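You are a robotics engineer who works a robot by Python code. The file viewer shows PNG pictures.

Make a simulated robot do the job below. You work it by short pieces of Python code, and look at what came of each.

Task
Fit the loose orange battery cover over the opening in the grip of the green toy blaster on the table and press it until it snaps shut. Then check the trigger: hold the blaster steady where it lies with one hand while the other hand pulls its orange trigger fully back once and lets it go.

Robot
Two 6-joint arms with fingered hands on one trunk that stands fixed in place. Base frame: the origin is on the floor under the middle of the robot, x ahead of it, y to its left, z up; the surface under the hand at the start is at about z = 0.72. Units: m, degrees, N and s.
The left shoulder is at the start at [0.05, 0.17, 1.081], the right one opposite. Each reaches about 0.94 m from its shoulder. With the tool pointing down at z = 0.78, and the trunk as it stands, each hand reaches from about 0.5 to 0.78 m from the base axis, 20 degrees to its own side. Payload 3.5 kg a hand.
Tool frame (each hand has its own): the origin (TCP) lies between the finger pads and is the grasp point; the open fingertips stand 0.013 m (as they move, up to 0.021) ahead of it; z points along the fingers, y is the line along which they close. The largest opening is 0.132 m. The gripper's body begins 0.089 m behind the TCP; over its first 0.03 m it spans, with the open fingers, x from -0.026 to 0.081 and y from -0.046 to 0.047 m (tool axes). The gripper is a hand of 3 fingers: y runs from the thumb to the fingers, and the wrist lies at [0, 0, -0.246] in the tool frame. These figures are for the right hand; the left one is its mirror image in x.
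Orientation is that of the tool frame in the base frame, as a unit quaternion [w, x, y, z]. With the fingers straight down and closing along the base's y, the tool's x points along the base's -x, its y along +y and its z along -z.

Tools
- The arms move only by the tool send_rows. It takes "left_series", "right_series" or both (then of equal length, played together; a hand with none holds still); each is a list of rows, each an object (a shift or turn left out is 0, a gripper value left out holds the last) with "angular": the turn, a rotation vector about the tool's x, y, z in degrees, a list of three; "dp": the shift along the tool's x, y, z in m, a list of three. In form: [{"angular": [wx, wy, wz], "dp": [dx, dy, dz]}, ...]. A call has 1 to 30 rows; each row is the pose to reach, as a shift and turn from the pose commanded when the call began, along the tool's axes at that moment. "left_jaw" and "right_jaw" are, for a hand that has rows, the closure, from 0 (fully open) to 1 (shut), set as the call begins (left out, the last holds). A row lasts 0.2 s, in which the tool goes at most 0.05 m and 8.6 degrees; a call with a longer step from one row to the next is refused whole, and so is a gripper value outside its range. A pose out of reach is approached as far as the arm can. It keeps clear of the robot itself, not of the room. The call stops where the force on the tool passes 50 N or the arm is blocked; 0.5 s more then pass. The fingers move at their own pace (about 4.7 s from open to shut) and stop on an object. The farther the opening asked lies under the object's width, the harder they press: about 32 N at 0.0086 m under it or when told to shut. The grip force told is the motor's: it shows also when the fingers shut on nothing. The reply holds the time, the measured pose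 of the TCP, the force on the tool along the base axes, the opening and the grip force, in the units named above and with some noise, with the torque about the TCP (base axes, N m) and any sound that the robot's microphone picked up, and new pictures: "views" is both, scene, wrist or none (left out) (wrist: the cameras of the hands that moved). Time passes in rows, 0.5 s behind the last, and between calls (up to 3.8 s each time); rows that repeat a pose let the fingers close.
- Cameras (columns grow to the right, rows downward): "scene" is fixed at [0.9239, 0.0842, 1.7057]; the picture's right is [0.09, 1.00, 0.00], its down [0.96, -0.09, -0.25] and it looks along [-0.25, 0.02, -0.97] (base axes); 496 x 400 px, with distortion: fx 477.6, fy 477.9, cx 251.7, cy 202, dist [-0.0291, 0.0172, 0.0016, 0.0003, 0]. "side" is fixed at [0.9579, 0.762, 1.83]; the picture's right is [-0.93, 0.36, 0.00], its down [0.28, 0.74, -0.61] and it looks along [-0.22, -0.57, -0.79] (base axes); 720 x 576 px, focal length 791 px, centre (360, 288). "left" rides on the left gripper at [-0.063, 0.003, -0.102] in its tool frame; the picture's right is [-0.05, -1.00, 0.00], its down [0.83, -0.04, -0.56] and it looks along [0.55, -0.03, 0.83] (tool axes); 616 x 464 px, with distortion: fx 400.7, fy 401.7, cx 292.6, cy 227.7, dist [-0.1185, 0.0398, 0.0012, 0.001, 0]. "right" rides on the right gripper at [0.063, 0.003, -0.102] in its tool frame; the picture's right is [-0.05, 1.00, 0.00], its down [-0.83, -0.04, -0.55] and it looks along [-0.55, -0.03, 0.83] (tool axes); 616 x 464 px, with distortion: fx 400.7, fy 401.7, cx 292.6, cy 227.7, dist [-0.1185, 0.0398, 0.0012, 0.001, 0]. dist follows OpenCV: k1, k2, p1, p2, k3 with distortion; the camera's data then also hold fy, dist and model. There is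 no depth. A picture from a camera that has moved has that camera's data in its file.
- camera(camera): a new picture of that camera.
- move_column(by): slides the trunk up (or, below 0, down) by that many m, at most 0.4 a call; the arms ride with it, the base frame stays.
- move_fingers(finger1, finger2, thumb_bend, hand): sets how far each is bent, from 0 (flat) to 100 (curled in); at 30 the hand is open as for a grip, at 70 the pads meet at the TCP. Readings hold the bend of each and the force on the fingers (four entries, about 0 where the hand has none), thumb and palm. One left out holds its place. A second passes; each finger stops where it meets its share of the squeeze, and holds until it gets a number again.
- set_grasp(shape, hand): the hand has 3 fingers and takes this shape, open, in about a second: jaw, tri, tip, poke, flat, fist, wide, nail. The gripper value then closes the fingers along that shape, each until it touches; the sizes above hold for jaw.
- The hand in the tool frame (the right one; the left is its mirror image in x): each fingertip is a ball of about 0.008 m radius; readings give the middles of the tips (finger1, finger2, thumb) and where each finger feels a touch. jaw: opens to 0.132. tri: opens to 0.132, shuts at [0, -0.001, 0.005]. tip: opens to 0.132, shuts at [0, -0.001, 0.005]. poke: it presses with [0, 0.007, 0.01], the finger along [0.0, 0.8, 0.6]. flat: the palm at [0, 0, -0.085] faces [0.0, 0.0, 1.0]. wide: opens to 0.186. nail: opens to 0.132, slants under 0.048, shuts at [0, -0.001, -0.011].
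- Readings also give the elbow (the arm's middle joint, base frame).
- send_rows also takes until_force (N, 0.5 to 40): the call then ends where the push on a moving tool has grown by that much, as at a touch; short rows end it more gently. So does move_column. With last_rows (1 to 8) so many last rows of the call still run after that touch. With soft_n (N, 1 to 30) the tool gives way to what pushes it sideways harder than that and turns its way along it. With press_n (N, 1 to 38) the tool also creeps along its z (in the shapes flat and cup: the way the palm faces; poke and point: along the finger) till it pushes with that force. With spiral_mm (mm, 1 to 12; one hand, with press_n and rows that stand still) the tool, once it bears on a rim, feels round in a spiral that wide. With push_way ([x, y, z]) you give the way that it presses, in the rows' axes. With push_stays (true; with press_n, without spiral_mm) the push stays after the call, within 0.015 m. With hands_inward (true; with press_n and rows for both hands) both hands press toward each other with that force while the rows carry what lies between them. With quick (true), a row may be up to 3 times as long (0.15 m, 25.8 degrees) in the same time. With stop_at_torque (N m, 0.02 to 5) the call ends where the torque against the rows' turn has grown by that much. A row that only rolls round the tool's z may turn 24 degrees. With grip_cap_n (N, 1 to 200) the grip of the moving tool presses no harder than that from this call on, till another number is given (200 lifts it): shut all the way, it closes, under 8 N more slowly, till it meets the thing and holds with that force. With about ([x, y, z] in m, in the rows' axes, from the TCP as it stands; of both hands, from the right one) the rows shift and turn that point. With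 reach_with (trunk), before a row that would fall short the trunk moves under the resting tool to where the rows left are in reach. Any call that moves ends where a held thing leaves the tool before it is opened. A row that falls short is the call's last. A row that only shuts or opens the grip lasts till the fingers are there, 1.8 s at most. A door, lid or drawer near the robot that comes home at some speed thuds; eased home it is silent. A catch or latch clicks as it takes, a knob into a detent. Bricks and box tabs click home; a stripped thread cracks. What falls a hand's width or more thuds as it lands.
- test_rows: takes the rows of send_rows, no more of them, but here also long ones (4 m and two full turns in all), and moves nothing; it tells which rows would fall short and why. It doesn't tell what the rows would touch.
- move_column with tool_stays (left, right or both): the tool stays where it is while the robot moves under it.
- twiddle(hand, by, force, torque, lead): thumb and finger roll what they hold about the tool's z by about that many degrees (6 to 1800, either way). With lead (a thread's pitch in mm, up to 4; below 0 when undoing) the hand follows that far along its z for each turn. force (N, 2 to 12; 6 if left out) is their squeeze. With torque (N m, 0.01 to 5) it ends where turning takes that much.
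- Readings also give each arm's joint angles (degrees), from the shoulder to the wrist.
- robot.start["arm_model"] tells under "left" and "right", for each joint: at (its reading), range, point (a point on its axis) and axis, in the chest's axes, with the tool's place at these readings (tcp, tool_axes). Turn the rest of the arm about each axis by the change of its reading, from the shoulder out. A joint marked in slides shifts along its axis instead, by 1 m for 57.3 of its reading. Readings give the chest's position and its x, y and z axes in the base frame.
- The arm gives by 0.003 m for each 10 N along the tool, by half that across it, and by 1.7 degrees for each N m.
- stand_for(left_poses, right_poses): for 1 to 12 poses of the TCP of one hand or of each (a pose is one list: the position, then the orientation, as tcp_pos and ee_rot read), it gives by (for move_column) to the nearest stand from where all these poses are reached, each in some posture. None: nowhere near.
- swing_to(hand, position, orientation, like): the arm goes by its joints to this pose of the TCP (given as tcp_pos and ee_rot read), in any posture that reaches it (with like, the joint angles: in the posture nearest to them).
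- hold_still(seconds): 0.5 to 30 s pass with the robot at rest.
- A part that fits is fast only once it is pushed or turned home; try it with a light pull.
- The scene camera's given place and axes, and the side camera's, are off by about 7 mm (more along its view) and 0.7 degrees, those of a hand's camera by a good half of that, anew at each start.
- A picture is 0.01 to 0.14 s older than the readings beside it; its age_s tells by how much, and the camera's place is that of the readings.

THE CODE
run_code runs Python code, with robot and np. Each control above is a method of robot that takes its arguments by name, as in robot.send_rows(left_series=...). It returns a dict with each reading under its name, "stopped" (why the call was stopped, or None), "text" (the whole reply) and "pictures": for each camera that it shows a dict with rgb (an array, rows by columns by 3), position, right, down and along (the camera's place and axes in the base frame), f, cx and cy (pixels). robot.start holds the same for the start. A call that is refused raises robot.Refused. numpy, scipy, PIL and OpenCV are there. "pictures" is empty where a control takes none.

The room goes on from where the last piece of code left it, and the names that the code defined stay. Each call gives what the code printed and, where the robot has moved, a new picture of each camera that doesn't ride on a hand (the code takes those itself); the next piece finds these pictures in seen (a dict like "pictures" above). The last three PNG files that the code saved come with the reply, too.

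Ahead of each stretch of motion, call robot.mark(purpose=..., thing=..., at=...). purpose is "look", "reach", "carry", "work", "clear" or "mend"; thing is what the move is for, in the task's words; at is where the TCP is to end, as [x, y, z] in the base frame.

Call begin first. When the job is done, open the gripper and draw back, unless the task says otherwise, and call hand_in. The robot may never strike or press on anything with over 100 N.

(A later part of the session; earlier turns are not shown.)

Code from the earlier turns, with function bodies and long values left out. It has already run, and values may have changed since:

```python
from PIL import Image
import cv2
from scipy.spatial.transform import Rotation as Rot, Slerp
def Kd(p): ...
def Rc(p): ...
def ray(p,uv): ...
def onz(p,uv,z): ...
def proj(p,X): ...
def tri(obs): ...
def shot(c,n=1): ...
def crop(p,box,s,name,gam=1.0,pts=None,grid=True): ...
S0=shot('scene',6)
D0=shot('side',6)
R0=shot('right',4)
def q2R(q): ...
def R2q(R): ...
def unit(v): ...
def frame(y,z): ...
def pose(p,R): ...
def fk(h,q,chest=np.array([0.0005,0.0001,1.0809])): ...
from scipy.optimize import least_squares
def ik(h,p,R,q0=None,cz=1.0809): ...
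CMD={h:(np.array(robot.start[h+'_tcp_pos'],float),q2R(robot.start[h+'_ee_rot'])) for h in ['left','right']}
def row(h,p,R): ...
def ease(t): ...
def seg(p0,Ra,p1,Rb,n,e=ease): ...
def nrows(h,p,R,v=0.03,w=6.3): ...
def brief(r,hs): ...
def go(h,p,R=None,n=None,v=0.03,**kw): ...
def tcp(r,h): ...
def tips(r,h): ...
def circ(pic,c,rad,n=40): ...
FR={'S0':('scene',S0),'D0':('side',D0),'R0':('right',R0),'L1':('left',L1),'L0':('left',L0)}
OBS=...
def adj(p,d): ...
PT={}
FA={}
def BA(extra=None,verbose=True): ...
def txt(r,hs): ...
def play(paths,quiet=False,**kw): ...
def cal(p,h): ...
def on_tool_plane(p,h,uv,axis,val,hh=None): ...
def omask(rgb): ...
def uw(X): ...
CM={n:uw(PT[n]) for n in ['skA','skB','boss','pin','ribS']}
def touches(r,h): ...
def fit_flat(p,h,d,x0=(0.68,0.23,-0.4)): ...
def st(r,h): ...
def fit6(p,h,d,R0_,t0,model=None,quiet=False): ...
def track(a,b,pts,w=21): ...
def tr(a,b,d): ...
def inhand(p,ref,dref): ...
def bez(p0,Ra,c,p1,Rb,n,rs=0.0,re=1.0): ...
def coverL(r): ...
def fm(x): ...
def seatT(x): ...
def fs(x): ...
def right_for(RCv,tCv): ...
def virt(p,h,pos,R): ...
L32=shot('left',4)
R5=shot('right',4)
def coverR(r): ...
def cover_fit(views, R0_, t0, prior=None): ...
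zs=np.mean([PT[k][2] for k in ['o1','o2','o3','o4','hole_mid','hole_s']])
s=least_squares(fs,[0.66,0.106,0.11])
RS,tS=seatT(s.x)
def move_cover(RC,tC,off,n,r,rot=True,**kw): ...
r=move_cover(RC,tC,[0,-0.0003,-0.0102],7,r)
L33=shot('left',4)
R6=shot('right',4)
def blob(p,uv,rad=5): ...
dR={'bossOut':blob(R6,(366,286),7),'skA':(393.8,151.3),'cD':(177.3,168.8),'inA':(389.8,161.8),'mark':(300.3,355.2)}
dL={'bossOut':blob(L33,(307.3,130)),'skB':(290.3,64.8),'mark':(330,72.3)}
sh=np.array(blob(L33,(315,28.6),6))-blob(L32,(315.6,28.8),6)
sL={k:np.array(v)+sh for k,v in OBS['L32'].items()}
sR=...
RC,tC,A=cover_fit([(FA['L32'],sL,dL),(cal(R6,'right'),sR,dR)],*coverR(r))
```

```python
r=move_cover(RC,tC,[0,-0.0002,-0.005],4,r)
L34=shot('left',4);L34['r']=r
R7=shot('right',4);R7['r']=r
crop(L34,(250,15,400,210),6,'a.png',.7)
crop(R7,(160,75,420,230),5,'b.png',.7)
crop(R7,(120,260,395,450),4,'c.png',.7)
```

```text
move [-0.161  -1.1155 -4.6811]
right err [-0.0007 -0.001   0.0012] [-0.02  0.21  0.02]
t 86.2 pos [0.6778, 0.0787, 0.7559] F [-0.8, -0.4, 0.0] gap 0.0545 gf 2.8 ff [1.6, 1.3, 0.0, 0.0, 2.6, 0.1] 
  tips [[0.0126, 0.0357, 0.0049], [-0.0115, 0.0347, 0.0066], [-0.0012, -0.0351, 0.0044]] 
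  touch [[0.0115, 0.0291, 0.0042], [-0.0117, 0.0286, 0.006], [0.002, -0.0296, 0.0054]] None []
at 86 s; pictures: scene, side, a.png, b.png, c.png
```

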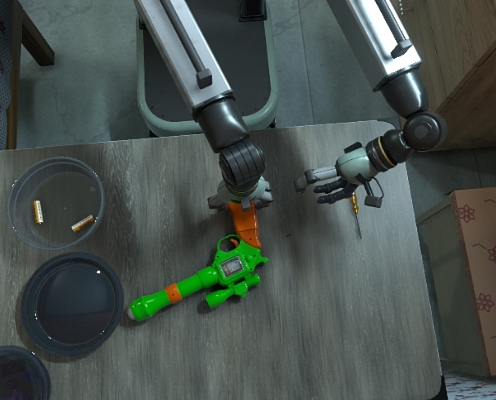

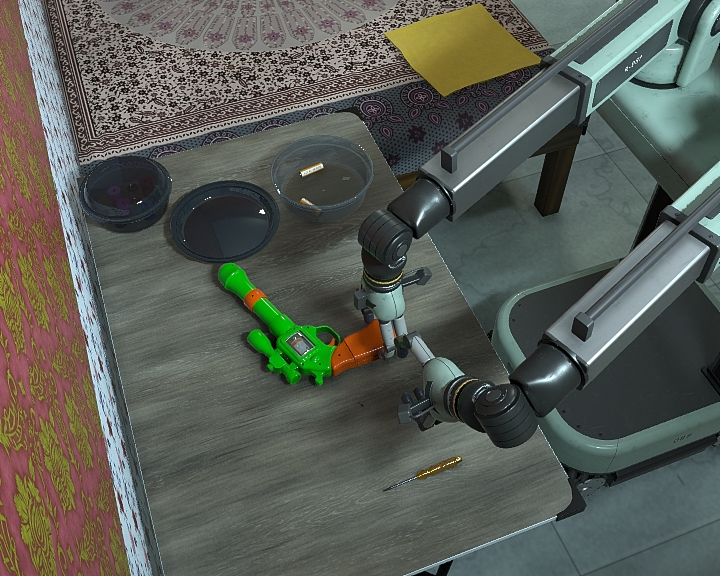

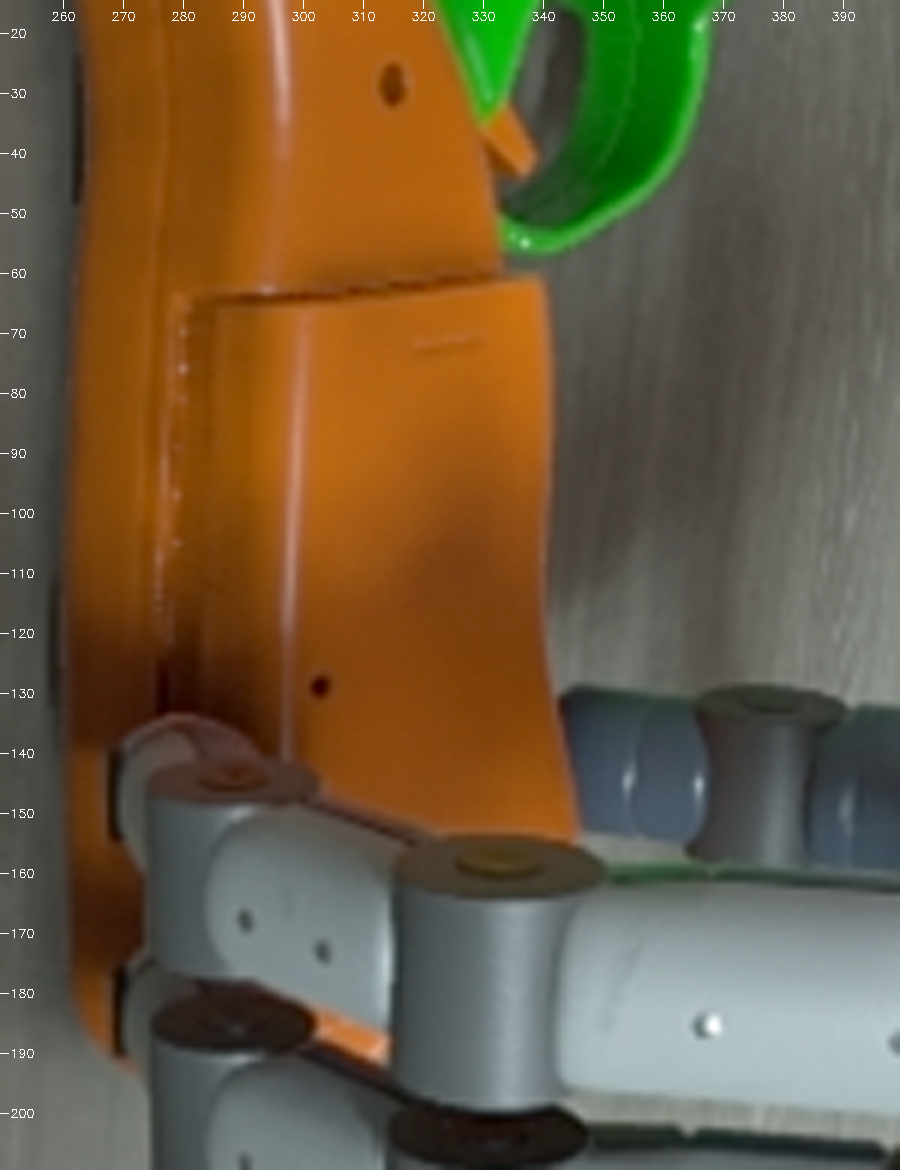

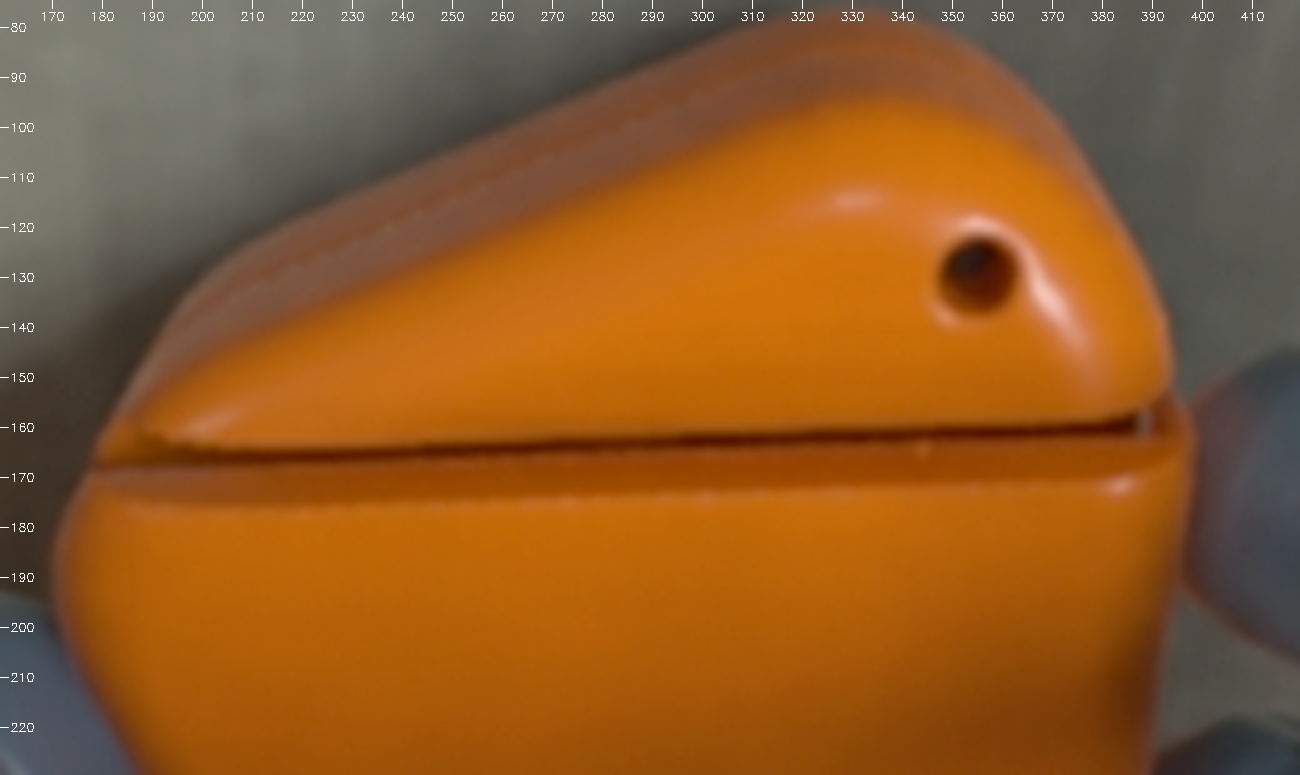

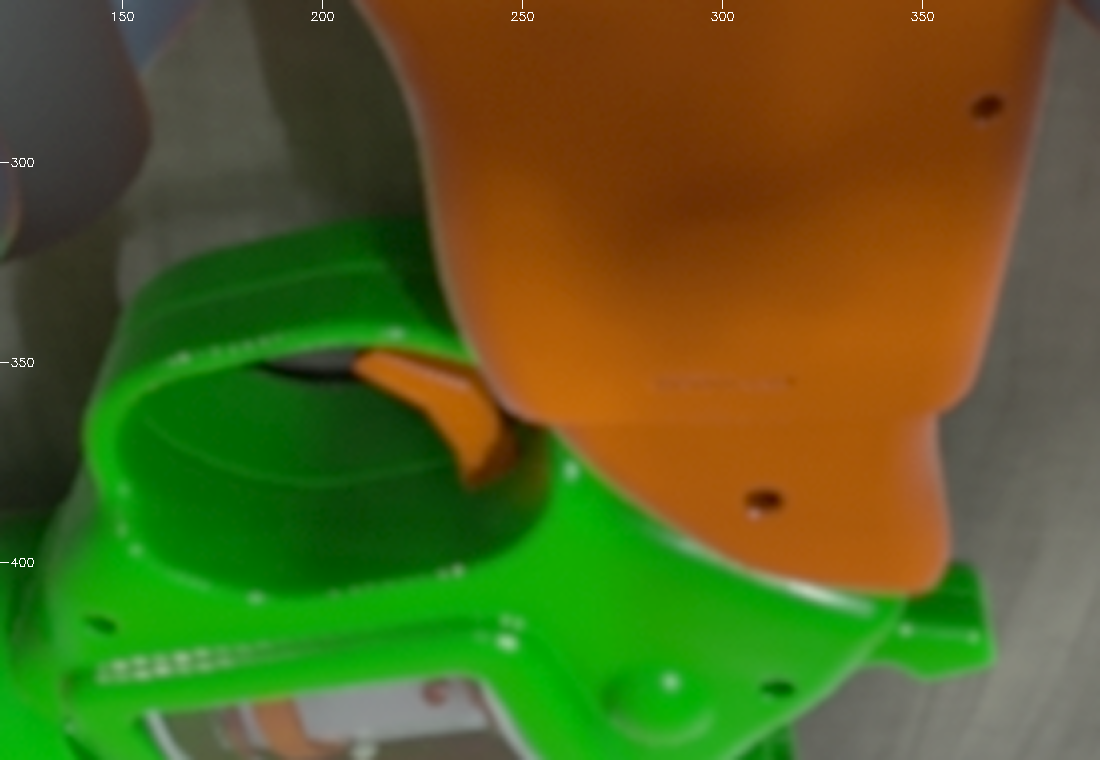

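```python
CMD['right']=tcp(r,'right')
r=go('right',CMD['right'][0]+[-0.0001,0,-0.004],n=4,quiet=True,until_force=2.5); st(r,'right')
print([l for l in r['text'].split('\n') if not l.startswith(('left','right','chest','trunk'))])
L35=shot('left',4);L35['r']=r
R8=shot('right',4);R8['r']=r
crop(L35,(250,15,400,210),6,'a.png',.7)
crop(R8,(120,75,440,440),3,'b.png',.7)
```

```text
right err [ 0.0014  0.     -0.0017] [ 0.01 -0.11  0.  ]
t 87.6 pos [0.6791, 0.0787, 0.7502] F [-0.1, 0.2, 0.8] gap 0.0543 gf 3.1 ff [1.5, 1.2, 0.0, 0.0, 2.6, 0.0] 
  tips [[0.0126, 0.0357, 0.0049], [-0.0115, 0.0347, 0.0066], [-0.0012, -0.0351, 0.0044]] 
  touch [[0.012, 0.0292, 0.0046], [-0.0103, 0.0281, 0.0058], [0.0019, -0.0295, 0.0045]] None []
['t: 87.6']
at 88 s; pictures: scene, side, a.png, b.png
```

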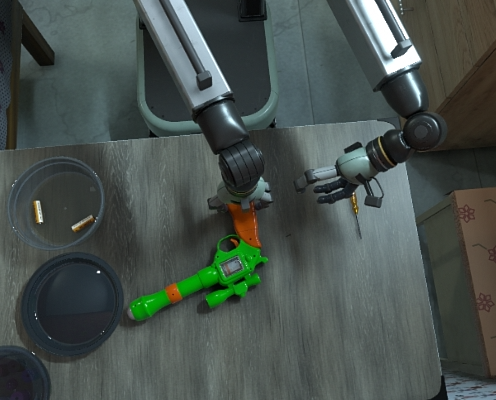

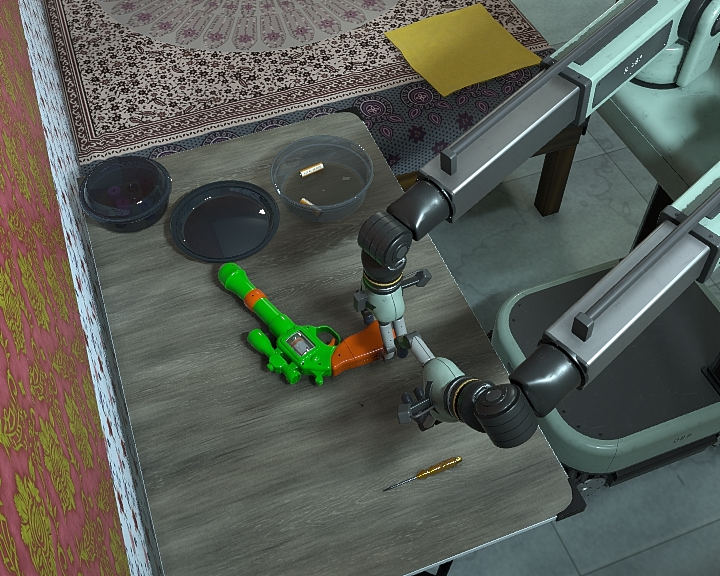

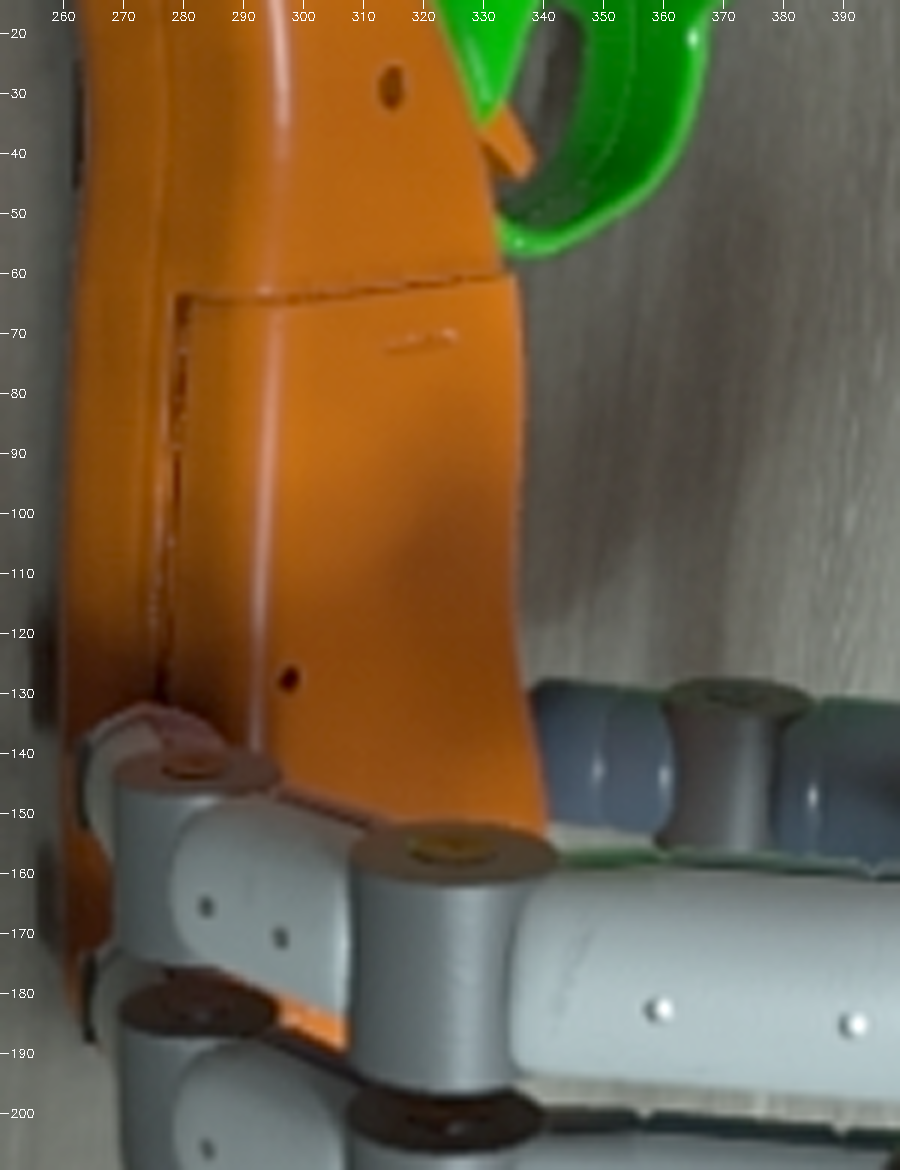

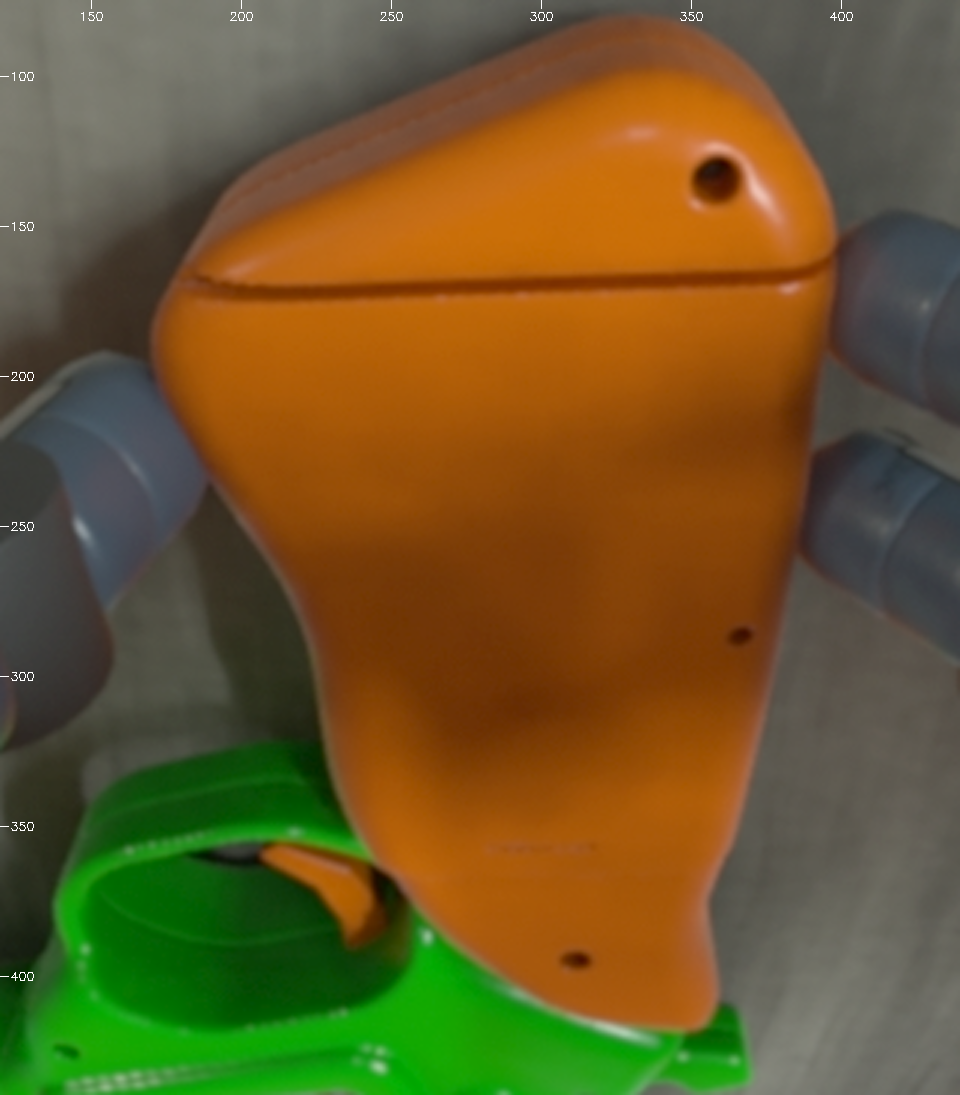

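```python
def other(r): print([l for l in r['text'].split('\n') if not l.startswith(('left_','right_','chest','trunk','left j','right j'))])
CMD['right']=tcp(r,'right'); p0,R0r=CMD['right']
robot.mark(purpose='clear',thing='orange battery cover',at=[float(x) for x in p0+[0,0,0.024]])
r=play({'right':[(p0+[0,0,d],R0r) for d in [0,0,0,0.003,0.011,0.019,0.024]]},quiet=True,right_jaw=0.51); st(r,'right'); other(r)
L36=shot('left',3);L36['r']=r
crop(L36,(250,15,400,210),5,'a.png',.7)
mid=tS+RS@[0.038,0.026,0]
RP=frame(-RS[:,1],[np.sin(np.radians(3.0)),0.005,-1])
pP=np.array([mid[0]-0.0007,mid[1],0.773])
print(ik('right',pP-[0,0,.015],RP))
robot.mark(purpose='reach',thing='orange battery cover',at=[float(x) for x in pP])
r=go('right',pP,RP,n=9,quiet=True,right_jaw=0.95,grip_cap_n=200); st(r,'right'); other(r)
L37=shot('left',3);L37['r']=r
R9=shot('right',3);R9['r']=r
crop(L37,(250,15,400,210),5,'b.png',.7)
crop(R9,(0,0,616,464),2,'c.png',.7)
```

```text
right err [-0.0027 -0.0018  0.0002] [-0.01  0.11 -0.  ]
t 90.2 pos [0.6764, 0.0769, 0.7744] F [-0.1, 1.1, -0.6] gap 0.0644 gf 0.1 ff [0.1, 0.0, 0.0, 0.0, 0.1, 0.1] 
  tips [[0.0117, 0.0401, 0.0048], [-0.0118, 0.0399, 0.0046], [0.0, -0.0412, 0.0039]] 
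  touch [] None []
['t: 90.2']
[-21.8  83.5  -0.   15.4  -0.9 -80.7 -74.6]
right err [-0.0007  0.0015 -0.0003] [-0.25  0.36  0.02]
t 92.3 pos [0.6986, 0.0869, 0.7727] F [0.4, -0.6, 0.9] gap 0.008 gf 0.1 ff [0.0, 0.1, 0.1, 0.1, 0.1, 0.0] 
  tips [[0.0123, 0.0105, 0.0047], [-0.0121, 0.0113, 0.0047], [-0.0011, -0.0121, 0.0047]] 
  touch [] None []
['t: 92.3']
at 92 s; pictures: scene, side, a.png, b.png, c.png
```

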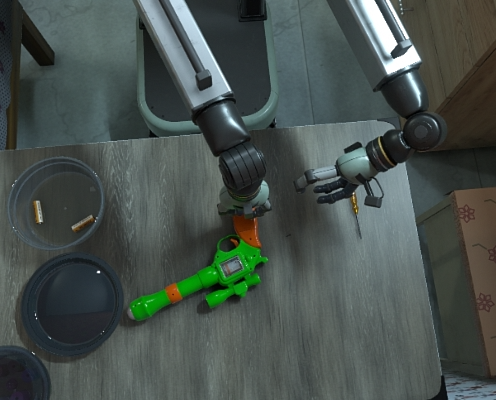

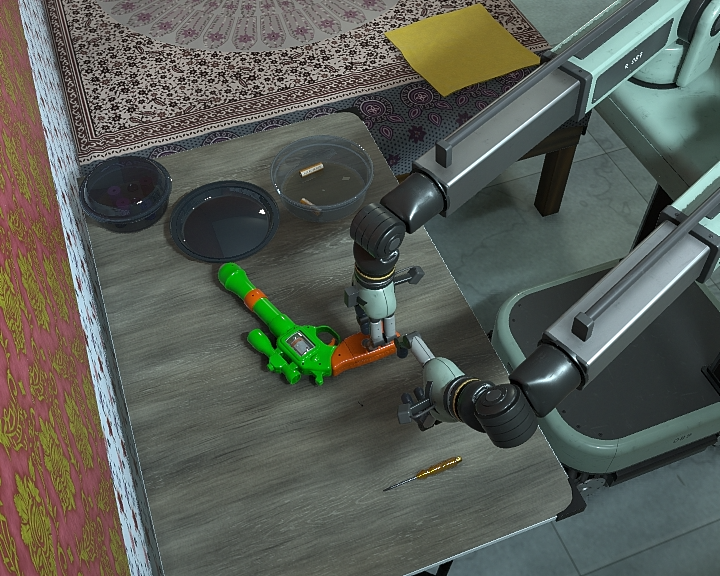

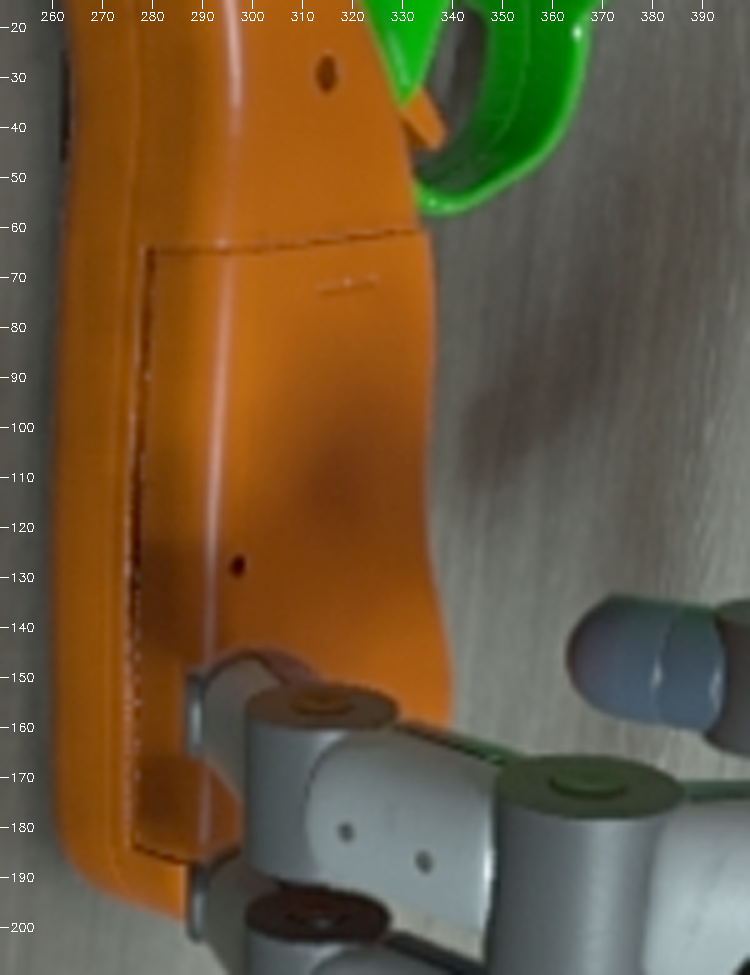

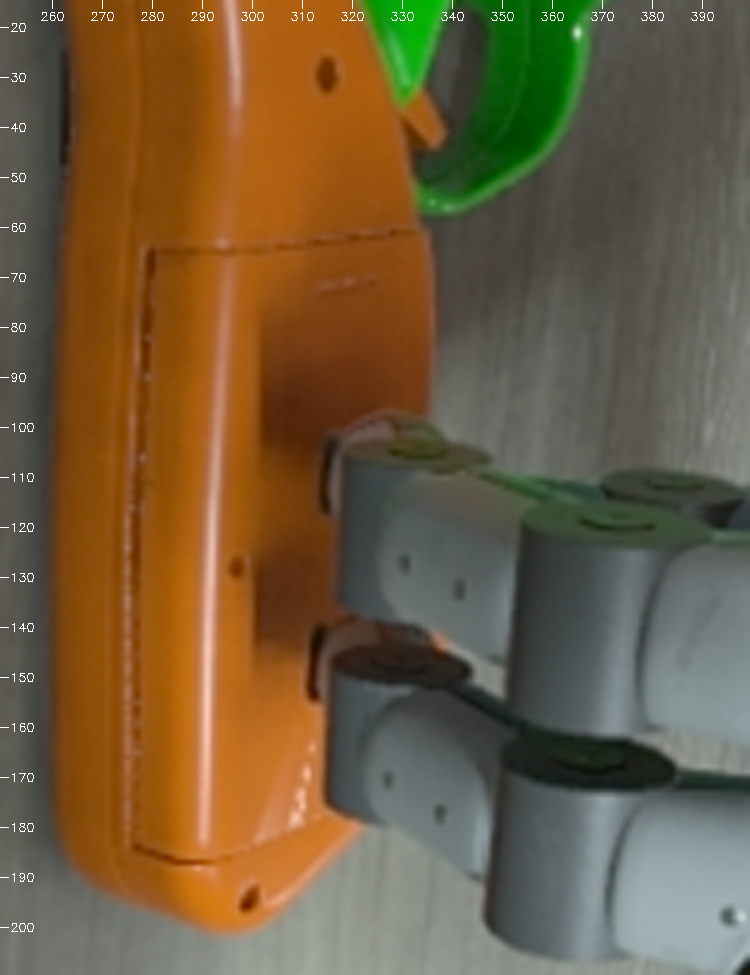

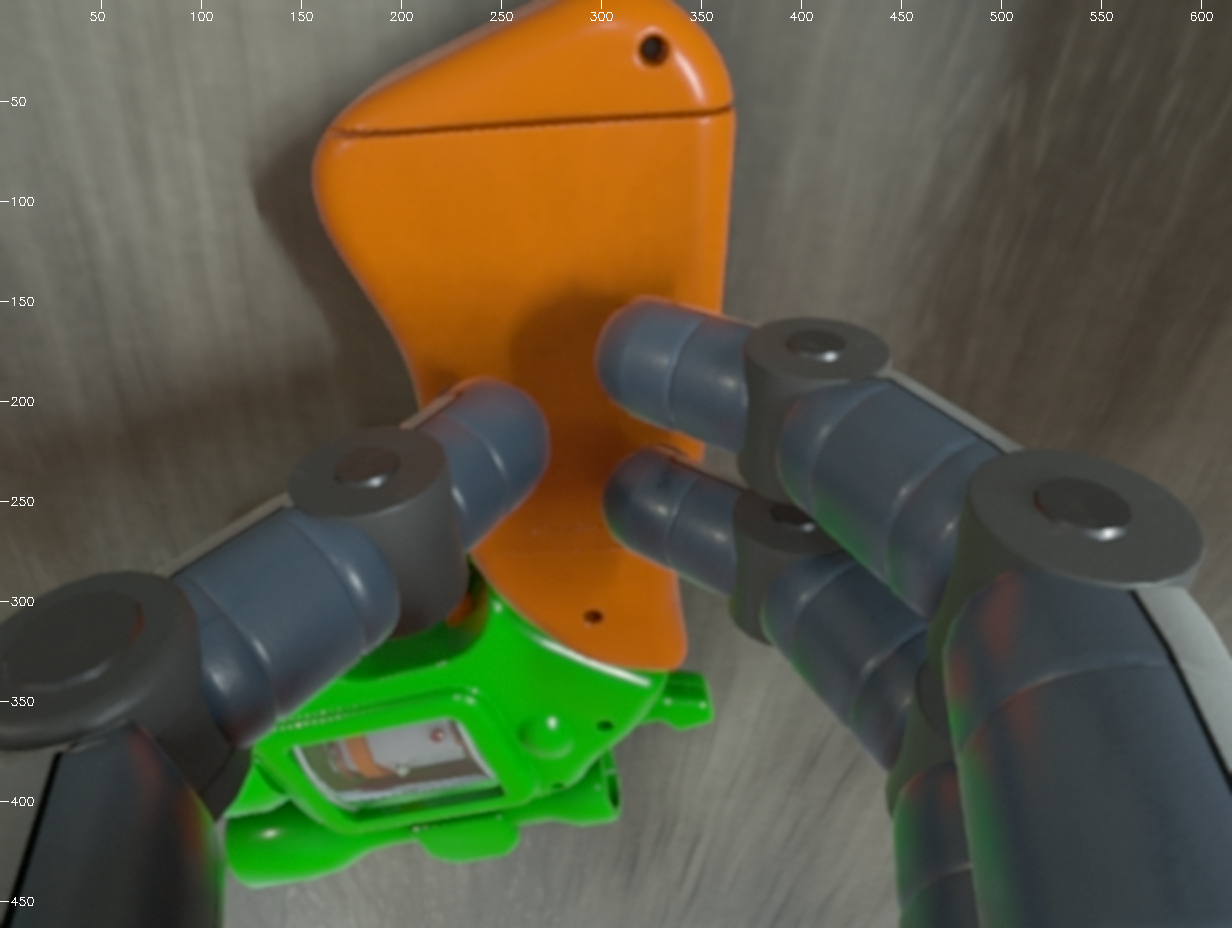

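```python
CMD['right']=tcp(r,'right'); p0=CMD['right'][0]
robot.mark(purpose='work',thing='orange battery cover',at=[0.699,0.085,0.762])
r=go('right',p0+[0.0005,-0.0015,-0.016],n=8,quiet=True,until_force=14); st(r,'right'); other(r)
L38=shot('left',3);L38['r']=r
R10=shot('right',3);R10['r']=r
crop(L38,(250,15,400,210),5,'b.png',.7)
crop(R10,(0,0,616,464),2,'c.png',.7)
```

```text
right err [-0.0005 -0.0004  0.0085] [-0.11 -0.12 -0.  ]
t 94.7 pos [0.6986, 0.085, 0.7652] F [-1.2, 0.5, 3.5] gap 0.0046 gf 0.0 ff [0.2, 0.0, 0.0, 0.0, 4.0, 0.0] 
  tips [[0.0114, 0.0116, 0.0067], [-0.0121, 0.0113, 0.0047], [-0.0001, -0.0123, 0.0053]] 
  touch [None, None, [0.0053, -0.0137, 0.0145]] stopped in row 8 (right hand): the force on the tool changed by as much as was asked; the commanded pose now lies on the row's line, as far along as the tool got ['heard: snap']
['t: 94.7', 'heard: snap', "stopped in row 8 (right hand): the force on the tool changed by as much as was asked; the commanded pose now lies on the row's line, as far along as the tool got"]
at 95 s; pictures: scene, side, b.png, c.png
```

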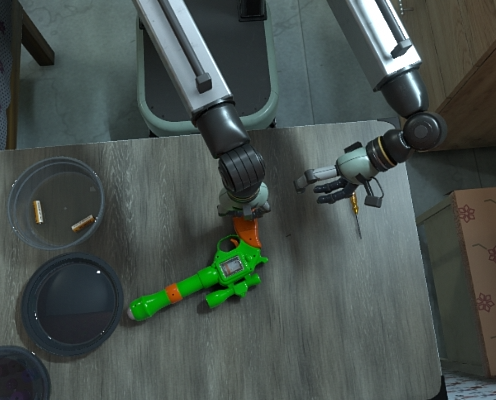

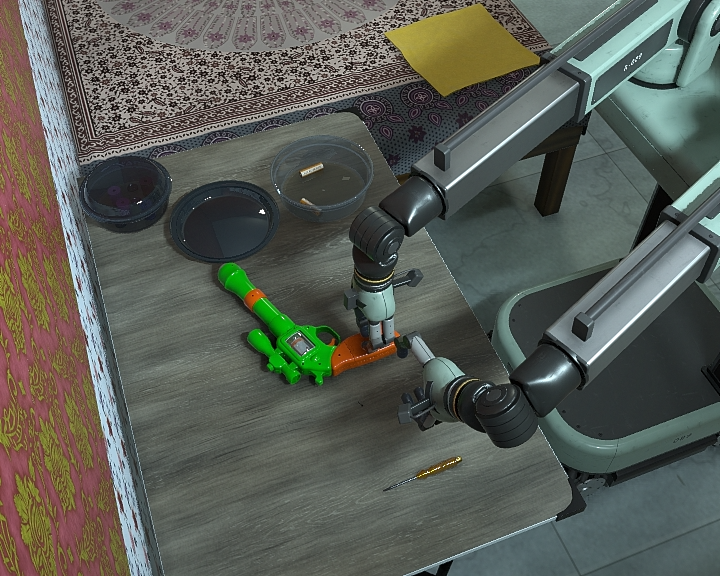

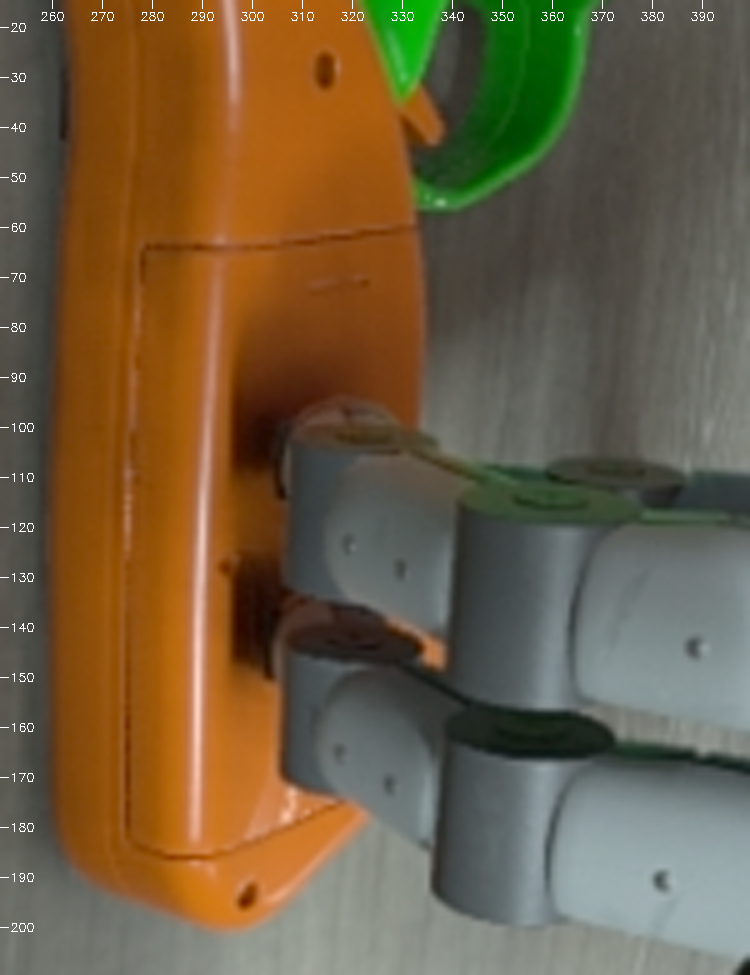

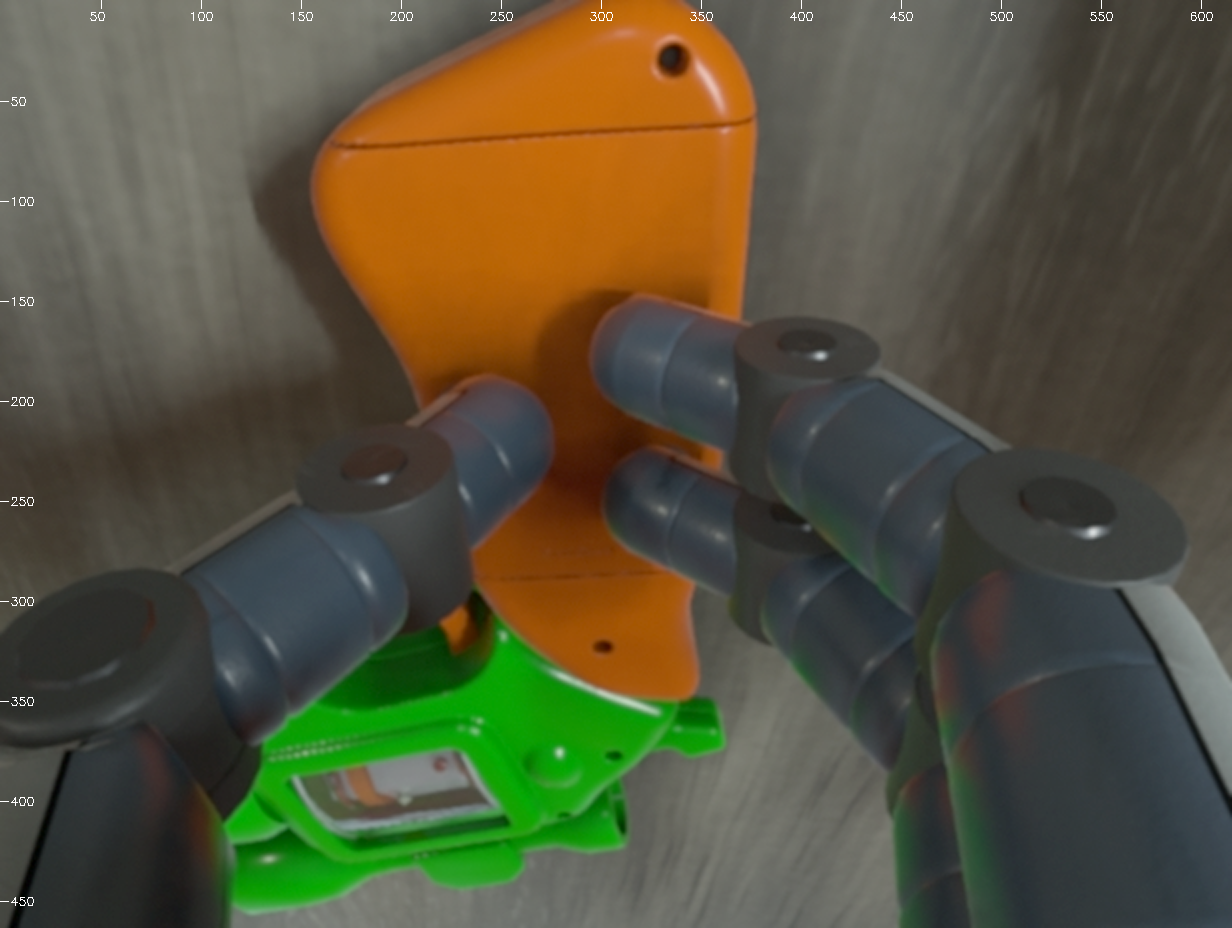

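```python
def ortho(A,rgb,z,x0,x1,y0,y1,res,name,gam=.7,marks=None):
    xs=np.arange(x0,x1,res);ys=np.arange(y0,y1,res); X,Y=np.meshgrid(xs,ys,indexing='ij')
    uv=proj(A,np.c_[X.ravel(),Y.ravel(),np.full(X.size,z)]).reshape(*X.shape,2).astype(np.float32)
    a=cv2.remap(rgb,uv[...,0],uv[...,1],cv2.INTER_CUBIC); a=(255*(a/255.)**gam).astype(np.uint8).copy()
    stp=0.01 if res<0.0002 else 0.02
    for x in np.arange(np.ceil(x0/stp)*stp,x1,stp):
        i=int((x-x0)/res); cv2.putText(a,'%.2f'%x,(2,i+4),0,.4,(255,255,255),1)
        for y in np.arange(np.ceil(y0/stp)*stp,y1,stp):
            j=int((y-y0)/res); cv2.circle(a,(j,i),1,(255,255,255),-1); cv2.putText(a,'%.2f'%y,(j-14,12),0,.4,(255,255,255),1)
    for m in marks or []: cv2.circle(a,(int((m[1]-y0)/res),int((m[0]-x0)/res)),int(m[2]/res),(0,255,255),1)
    Image.fromarray(a).save(name)
ortho(FA['S0'],S0['rgb'],0.7375,0.64,0.90,-0.18,0.15,0.0003,'a.png')
ortho(FA['S0'],S0['rgb'],0.745,0.72,0.80,0.0,0.11,0.0001,'b.png')
ortho(A[1],R6['rgb'],0.7423,0.72,0.80,0.0,0.11,0.0001,'c.png')
print(tri([(FA['R0'],blob(R0,(355,244.5),4)),(FA['D0'],blob(D0,(252.5,295.8),3))]))
```

```text
(array([ 0.8529, -0.0685,  0.7587]), [array([ 0.1628, -0.2417]), array([-0.1747, -0.0916])])
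at 95 s; pictures: a.png, b.png, c.png
```

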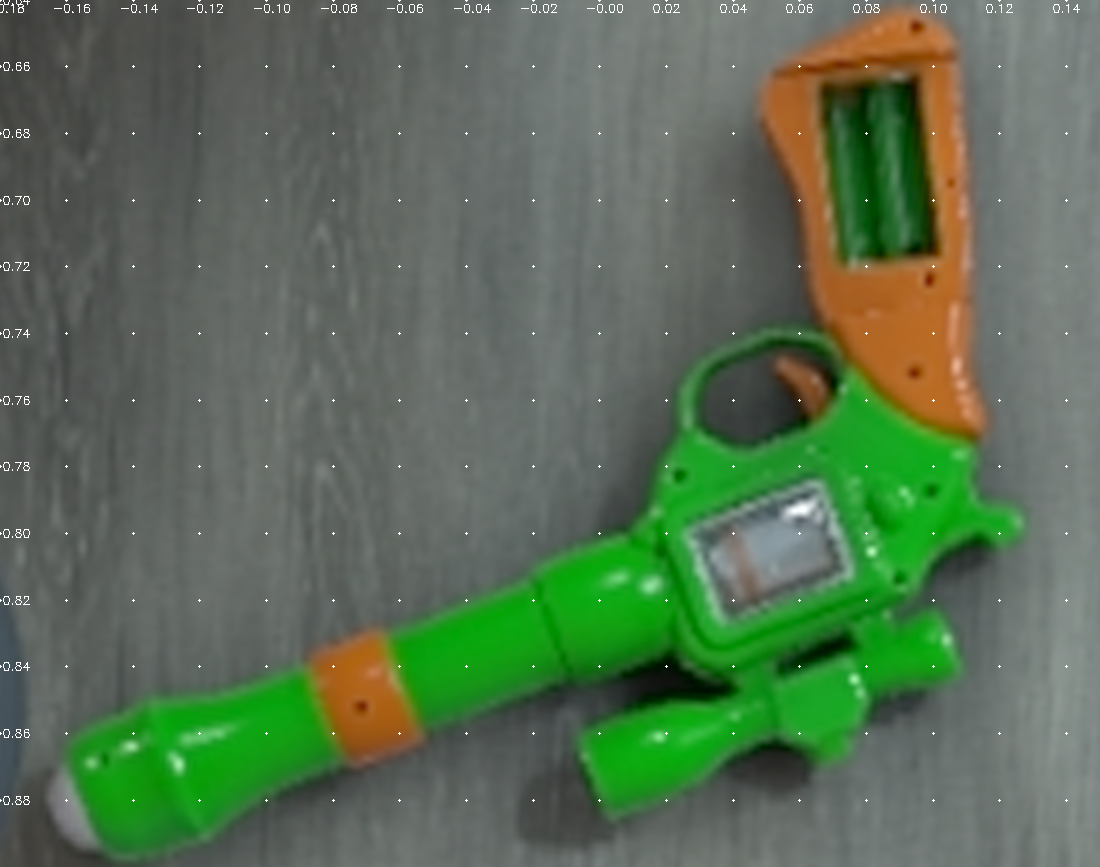

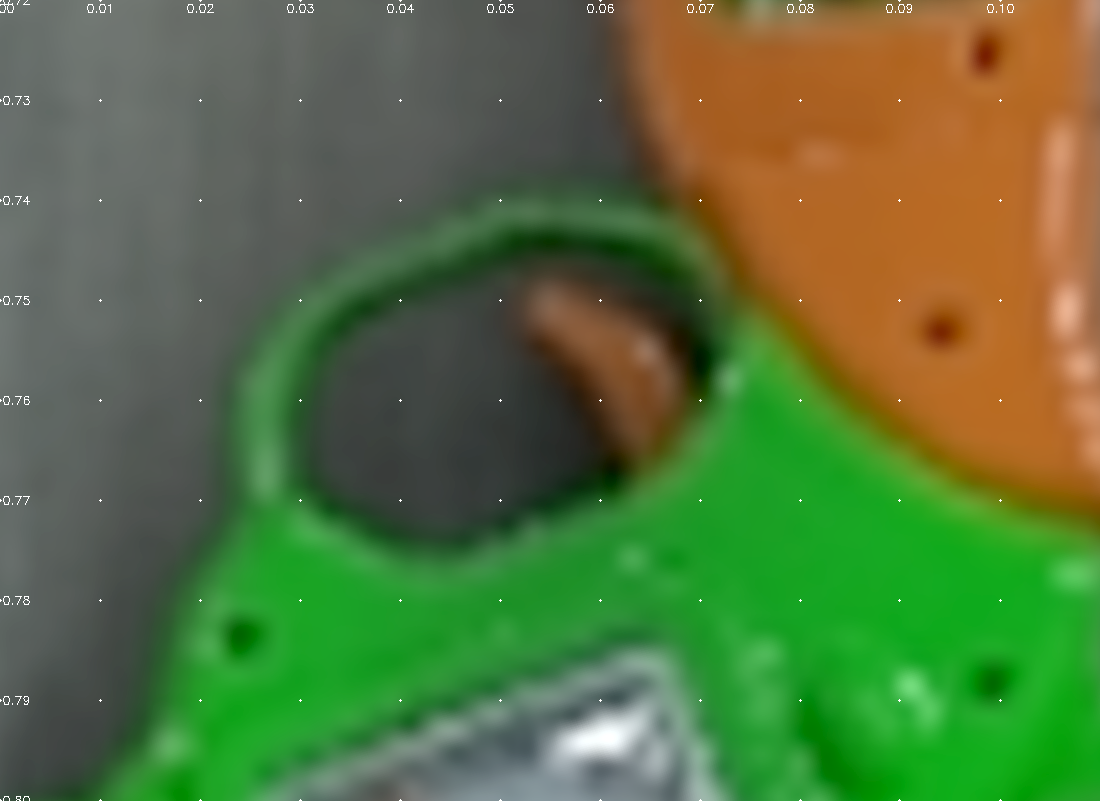

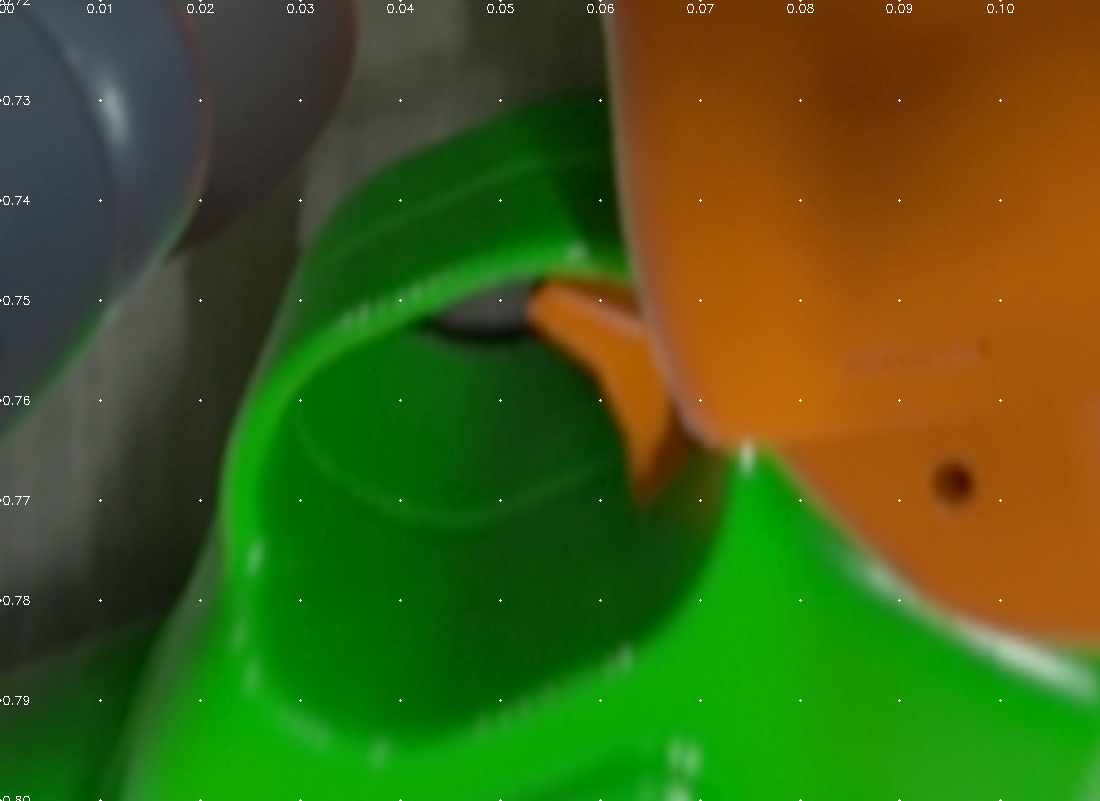

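```python
bv=unit([-0.334,0.943,0]); nv=np.array([bv[1],-bv[0],0]); Z=np.array([0,0,1.])
th=np.radians(28.5); zr=unit(nv*np.sin(th)-Z*np.cos(th)+bv*np.tan(np.radians(9)))
RB=frame(nv*np.cos(th)+Z*np.sin(th),zr)
ax=np.array([0.8362,-0.0395,0.739])
pB=ax-zr*(0.008+0.005); pBpre=pB-zr*0.03
# left: thumb in ring
zl=unit(-Z+nv*np.tan(np.radians(6))+bv*np.tan(np.radians(2)))
RT=frame(bv,zl); thumbL=np.array([0,-0.058,0.0045])
T0=np.array([0.7615,0.0425,0.7375])
pT=T0-RT@thumbL; pTpre=pT-zl*0.035
CMD['left']=tcp(r,'left');CMD['right']=tcp(r,'right')
print(pB,ik('right',pB,RB,r['right_joint angles']),pT,ik('left',pT,RT,r['left_joint angles']))
n=26
p0,R0r=CMD['right']
PR=[(p0+[0,0,d],R0r) for d in [0.004,0.012]]+bez(p0+[0,0,0.018],R0r,[0.70,0.0,0.83],pBpre,RB,20)+[(pBpre,RB)]*4
PL=[CMD['left']]*9+bez(*CMD['left'],[0.72,0.16,0.84],pTpre,RT,17)
print(robot.test_rows(left_series=[row('left',*x) for x in PL+[(pT,RT)]],right_series=[row('right',*x) for x in PR+[(pB,RB)]])['text'])
print([ik('right',*x,r['right_joint angles'])[3] for x in PR[::2]])
```

```text
[ 0.8311 -0.0435  0.7503] [ -4.3  80.3   0.   15.8  19.2 -56.3 -24.8] [0.7416 0.0968 0.744 ] [ -7.6  82.2  -0.   15.   -4.6 -77.8 118. ]
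every row is in reach
left fingertips at the last pose, as now bent (base frame): [[0.742, 0.132, 0.753], [0.719, 0.123, 0.751], [0.753, 0.063, 0.752]]
right fingertips at the last pose, as now bent (base frame): [[0.837, -0.028, 0.75], [0.846, -0.05, 0.748], [0.822, -0.046, 0.739]]
[np.float64(15.4), np.float64(15.3), np.float64(14.9), np.float64(14.3), np.float64(13.7), np.float64(13.3), np.float64(13.2), np.float64(13.4), np.float64(13.9), np.float64(14.5), np.float64(14.8), np.float64(14.9), np.float64(14.9)]
at 95 s; pictures: scene, side
```

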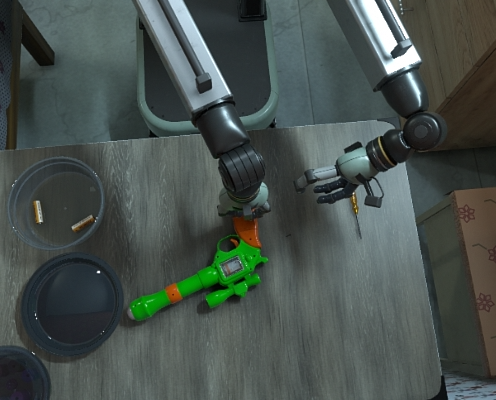

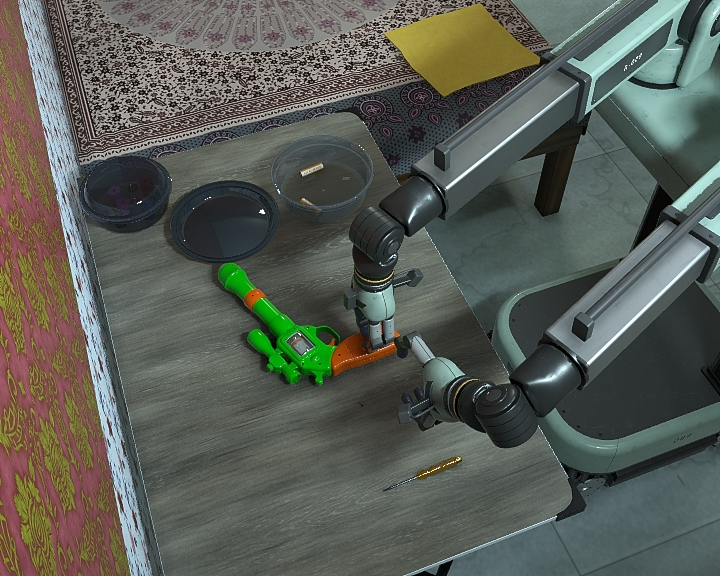

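```python
th=np.radians(30); zr=unit(nv*np.sin(th)-Z*np.cos(th)+bv*np.tan(np.radians(9)))
RB=frame(nv*np.cos(th)+Z*np.sin(th),zr)
pB=ax-zr*(0.008+0.005); pBpre=pB-zr*0.035
robot.mark(purpose='reach',thing='green toy blaster',at=[float(x) for x in pB])
r=play({'right':[(p0+[0,0,d],R0r) for d in [0.005,0.014]]},quiet=True)
PR=bez(*CMD['right'],[0.71,0.0,0.835],pBpre,RB,19)+[(pBpre,RB)]*4
PL=[CMD['left']]*6+bez(*CMD['left'],[0.72,0.16,0.84],pTpre,RT,17)
r=play({'left':PL,'right':PR},quiet=True,right_jaw=0.665,left_jaw=0.26); st(r,'right'); st(r,'left'); other(r)
L39=shot('left',3);L39['r']=r
R11=shot('right',3);R11['r']=r
crop(L39,(0,0,616,464),2,'a.png',.7,proj(cal(L39,'left'),[PT[k] for k in ['hole_butt','hole_top','hole_g','hole_g2','trig']]))
Ar=cal(R11,'right'); pts=[]
for s_ in np.arange(-0.06,0.041,0.01):
    c=ax+bv*s_; m=unit(np.cross(bv,c-Ar['position'])); pts+=[c+m*0.016,c-m*0.016]
crop(R11,(0,0,616,464),2,'b.png',.7,proj(Ar,pts))
```

```text
right err [-0.0017  0.0008 -0.0011] [0. 0. 0.]
left err [ 0.0018 -0.0008 -0.0006] [0.45 0.03 0.24]
right err [-0.0004 -0.0012 -0.0002] [ 0.05 -0.04  0.01]
t 100.6 pos [0.816, -0.0557, 0.7799] F [-0.4, 0.4, 0.9] gap 0.0444 gf 0.0 ff [0.0, 0.0, 0.0, 0.0, 0.0, 0.1] 
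  tips [[0.0123, 0.0299, 0.0062], [-0.0127, 0.0298, 0.0046], [0.0001, -0.0312, 0.004]] 
  touch [] None []
t 100.6 pos [0.7403, 0.0936, 0.7782] F [0.0, 0.2, 0.2] gap 0.0951 gf 0.1 ff [0.0, 0.1, 0.1, 0.0, 0.0, 0.0] 
  tips [[-0.0119, 0.0567, 0.0045], [0.0121, 0.0563, 0.0051], [-0.0003, -0.0576, 0.0045]] 
  touch [] None []
['t: 100.6']
at 101 s; pictures: scene, side, a.png, b.png
```

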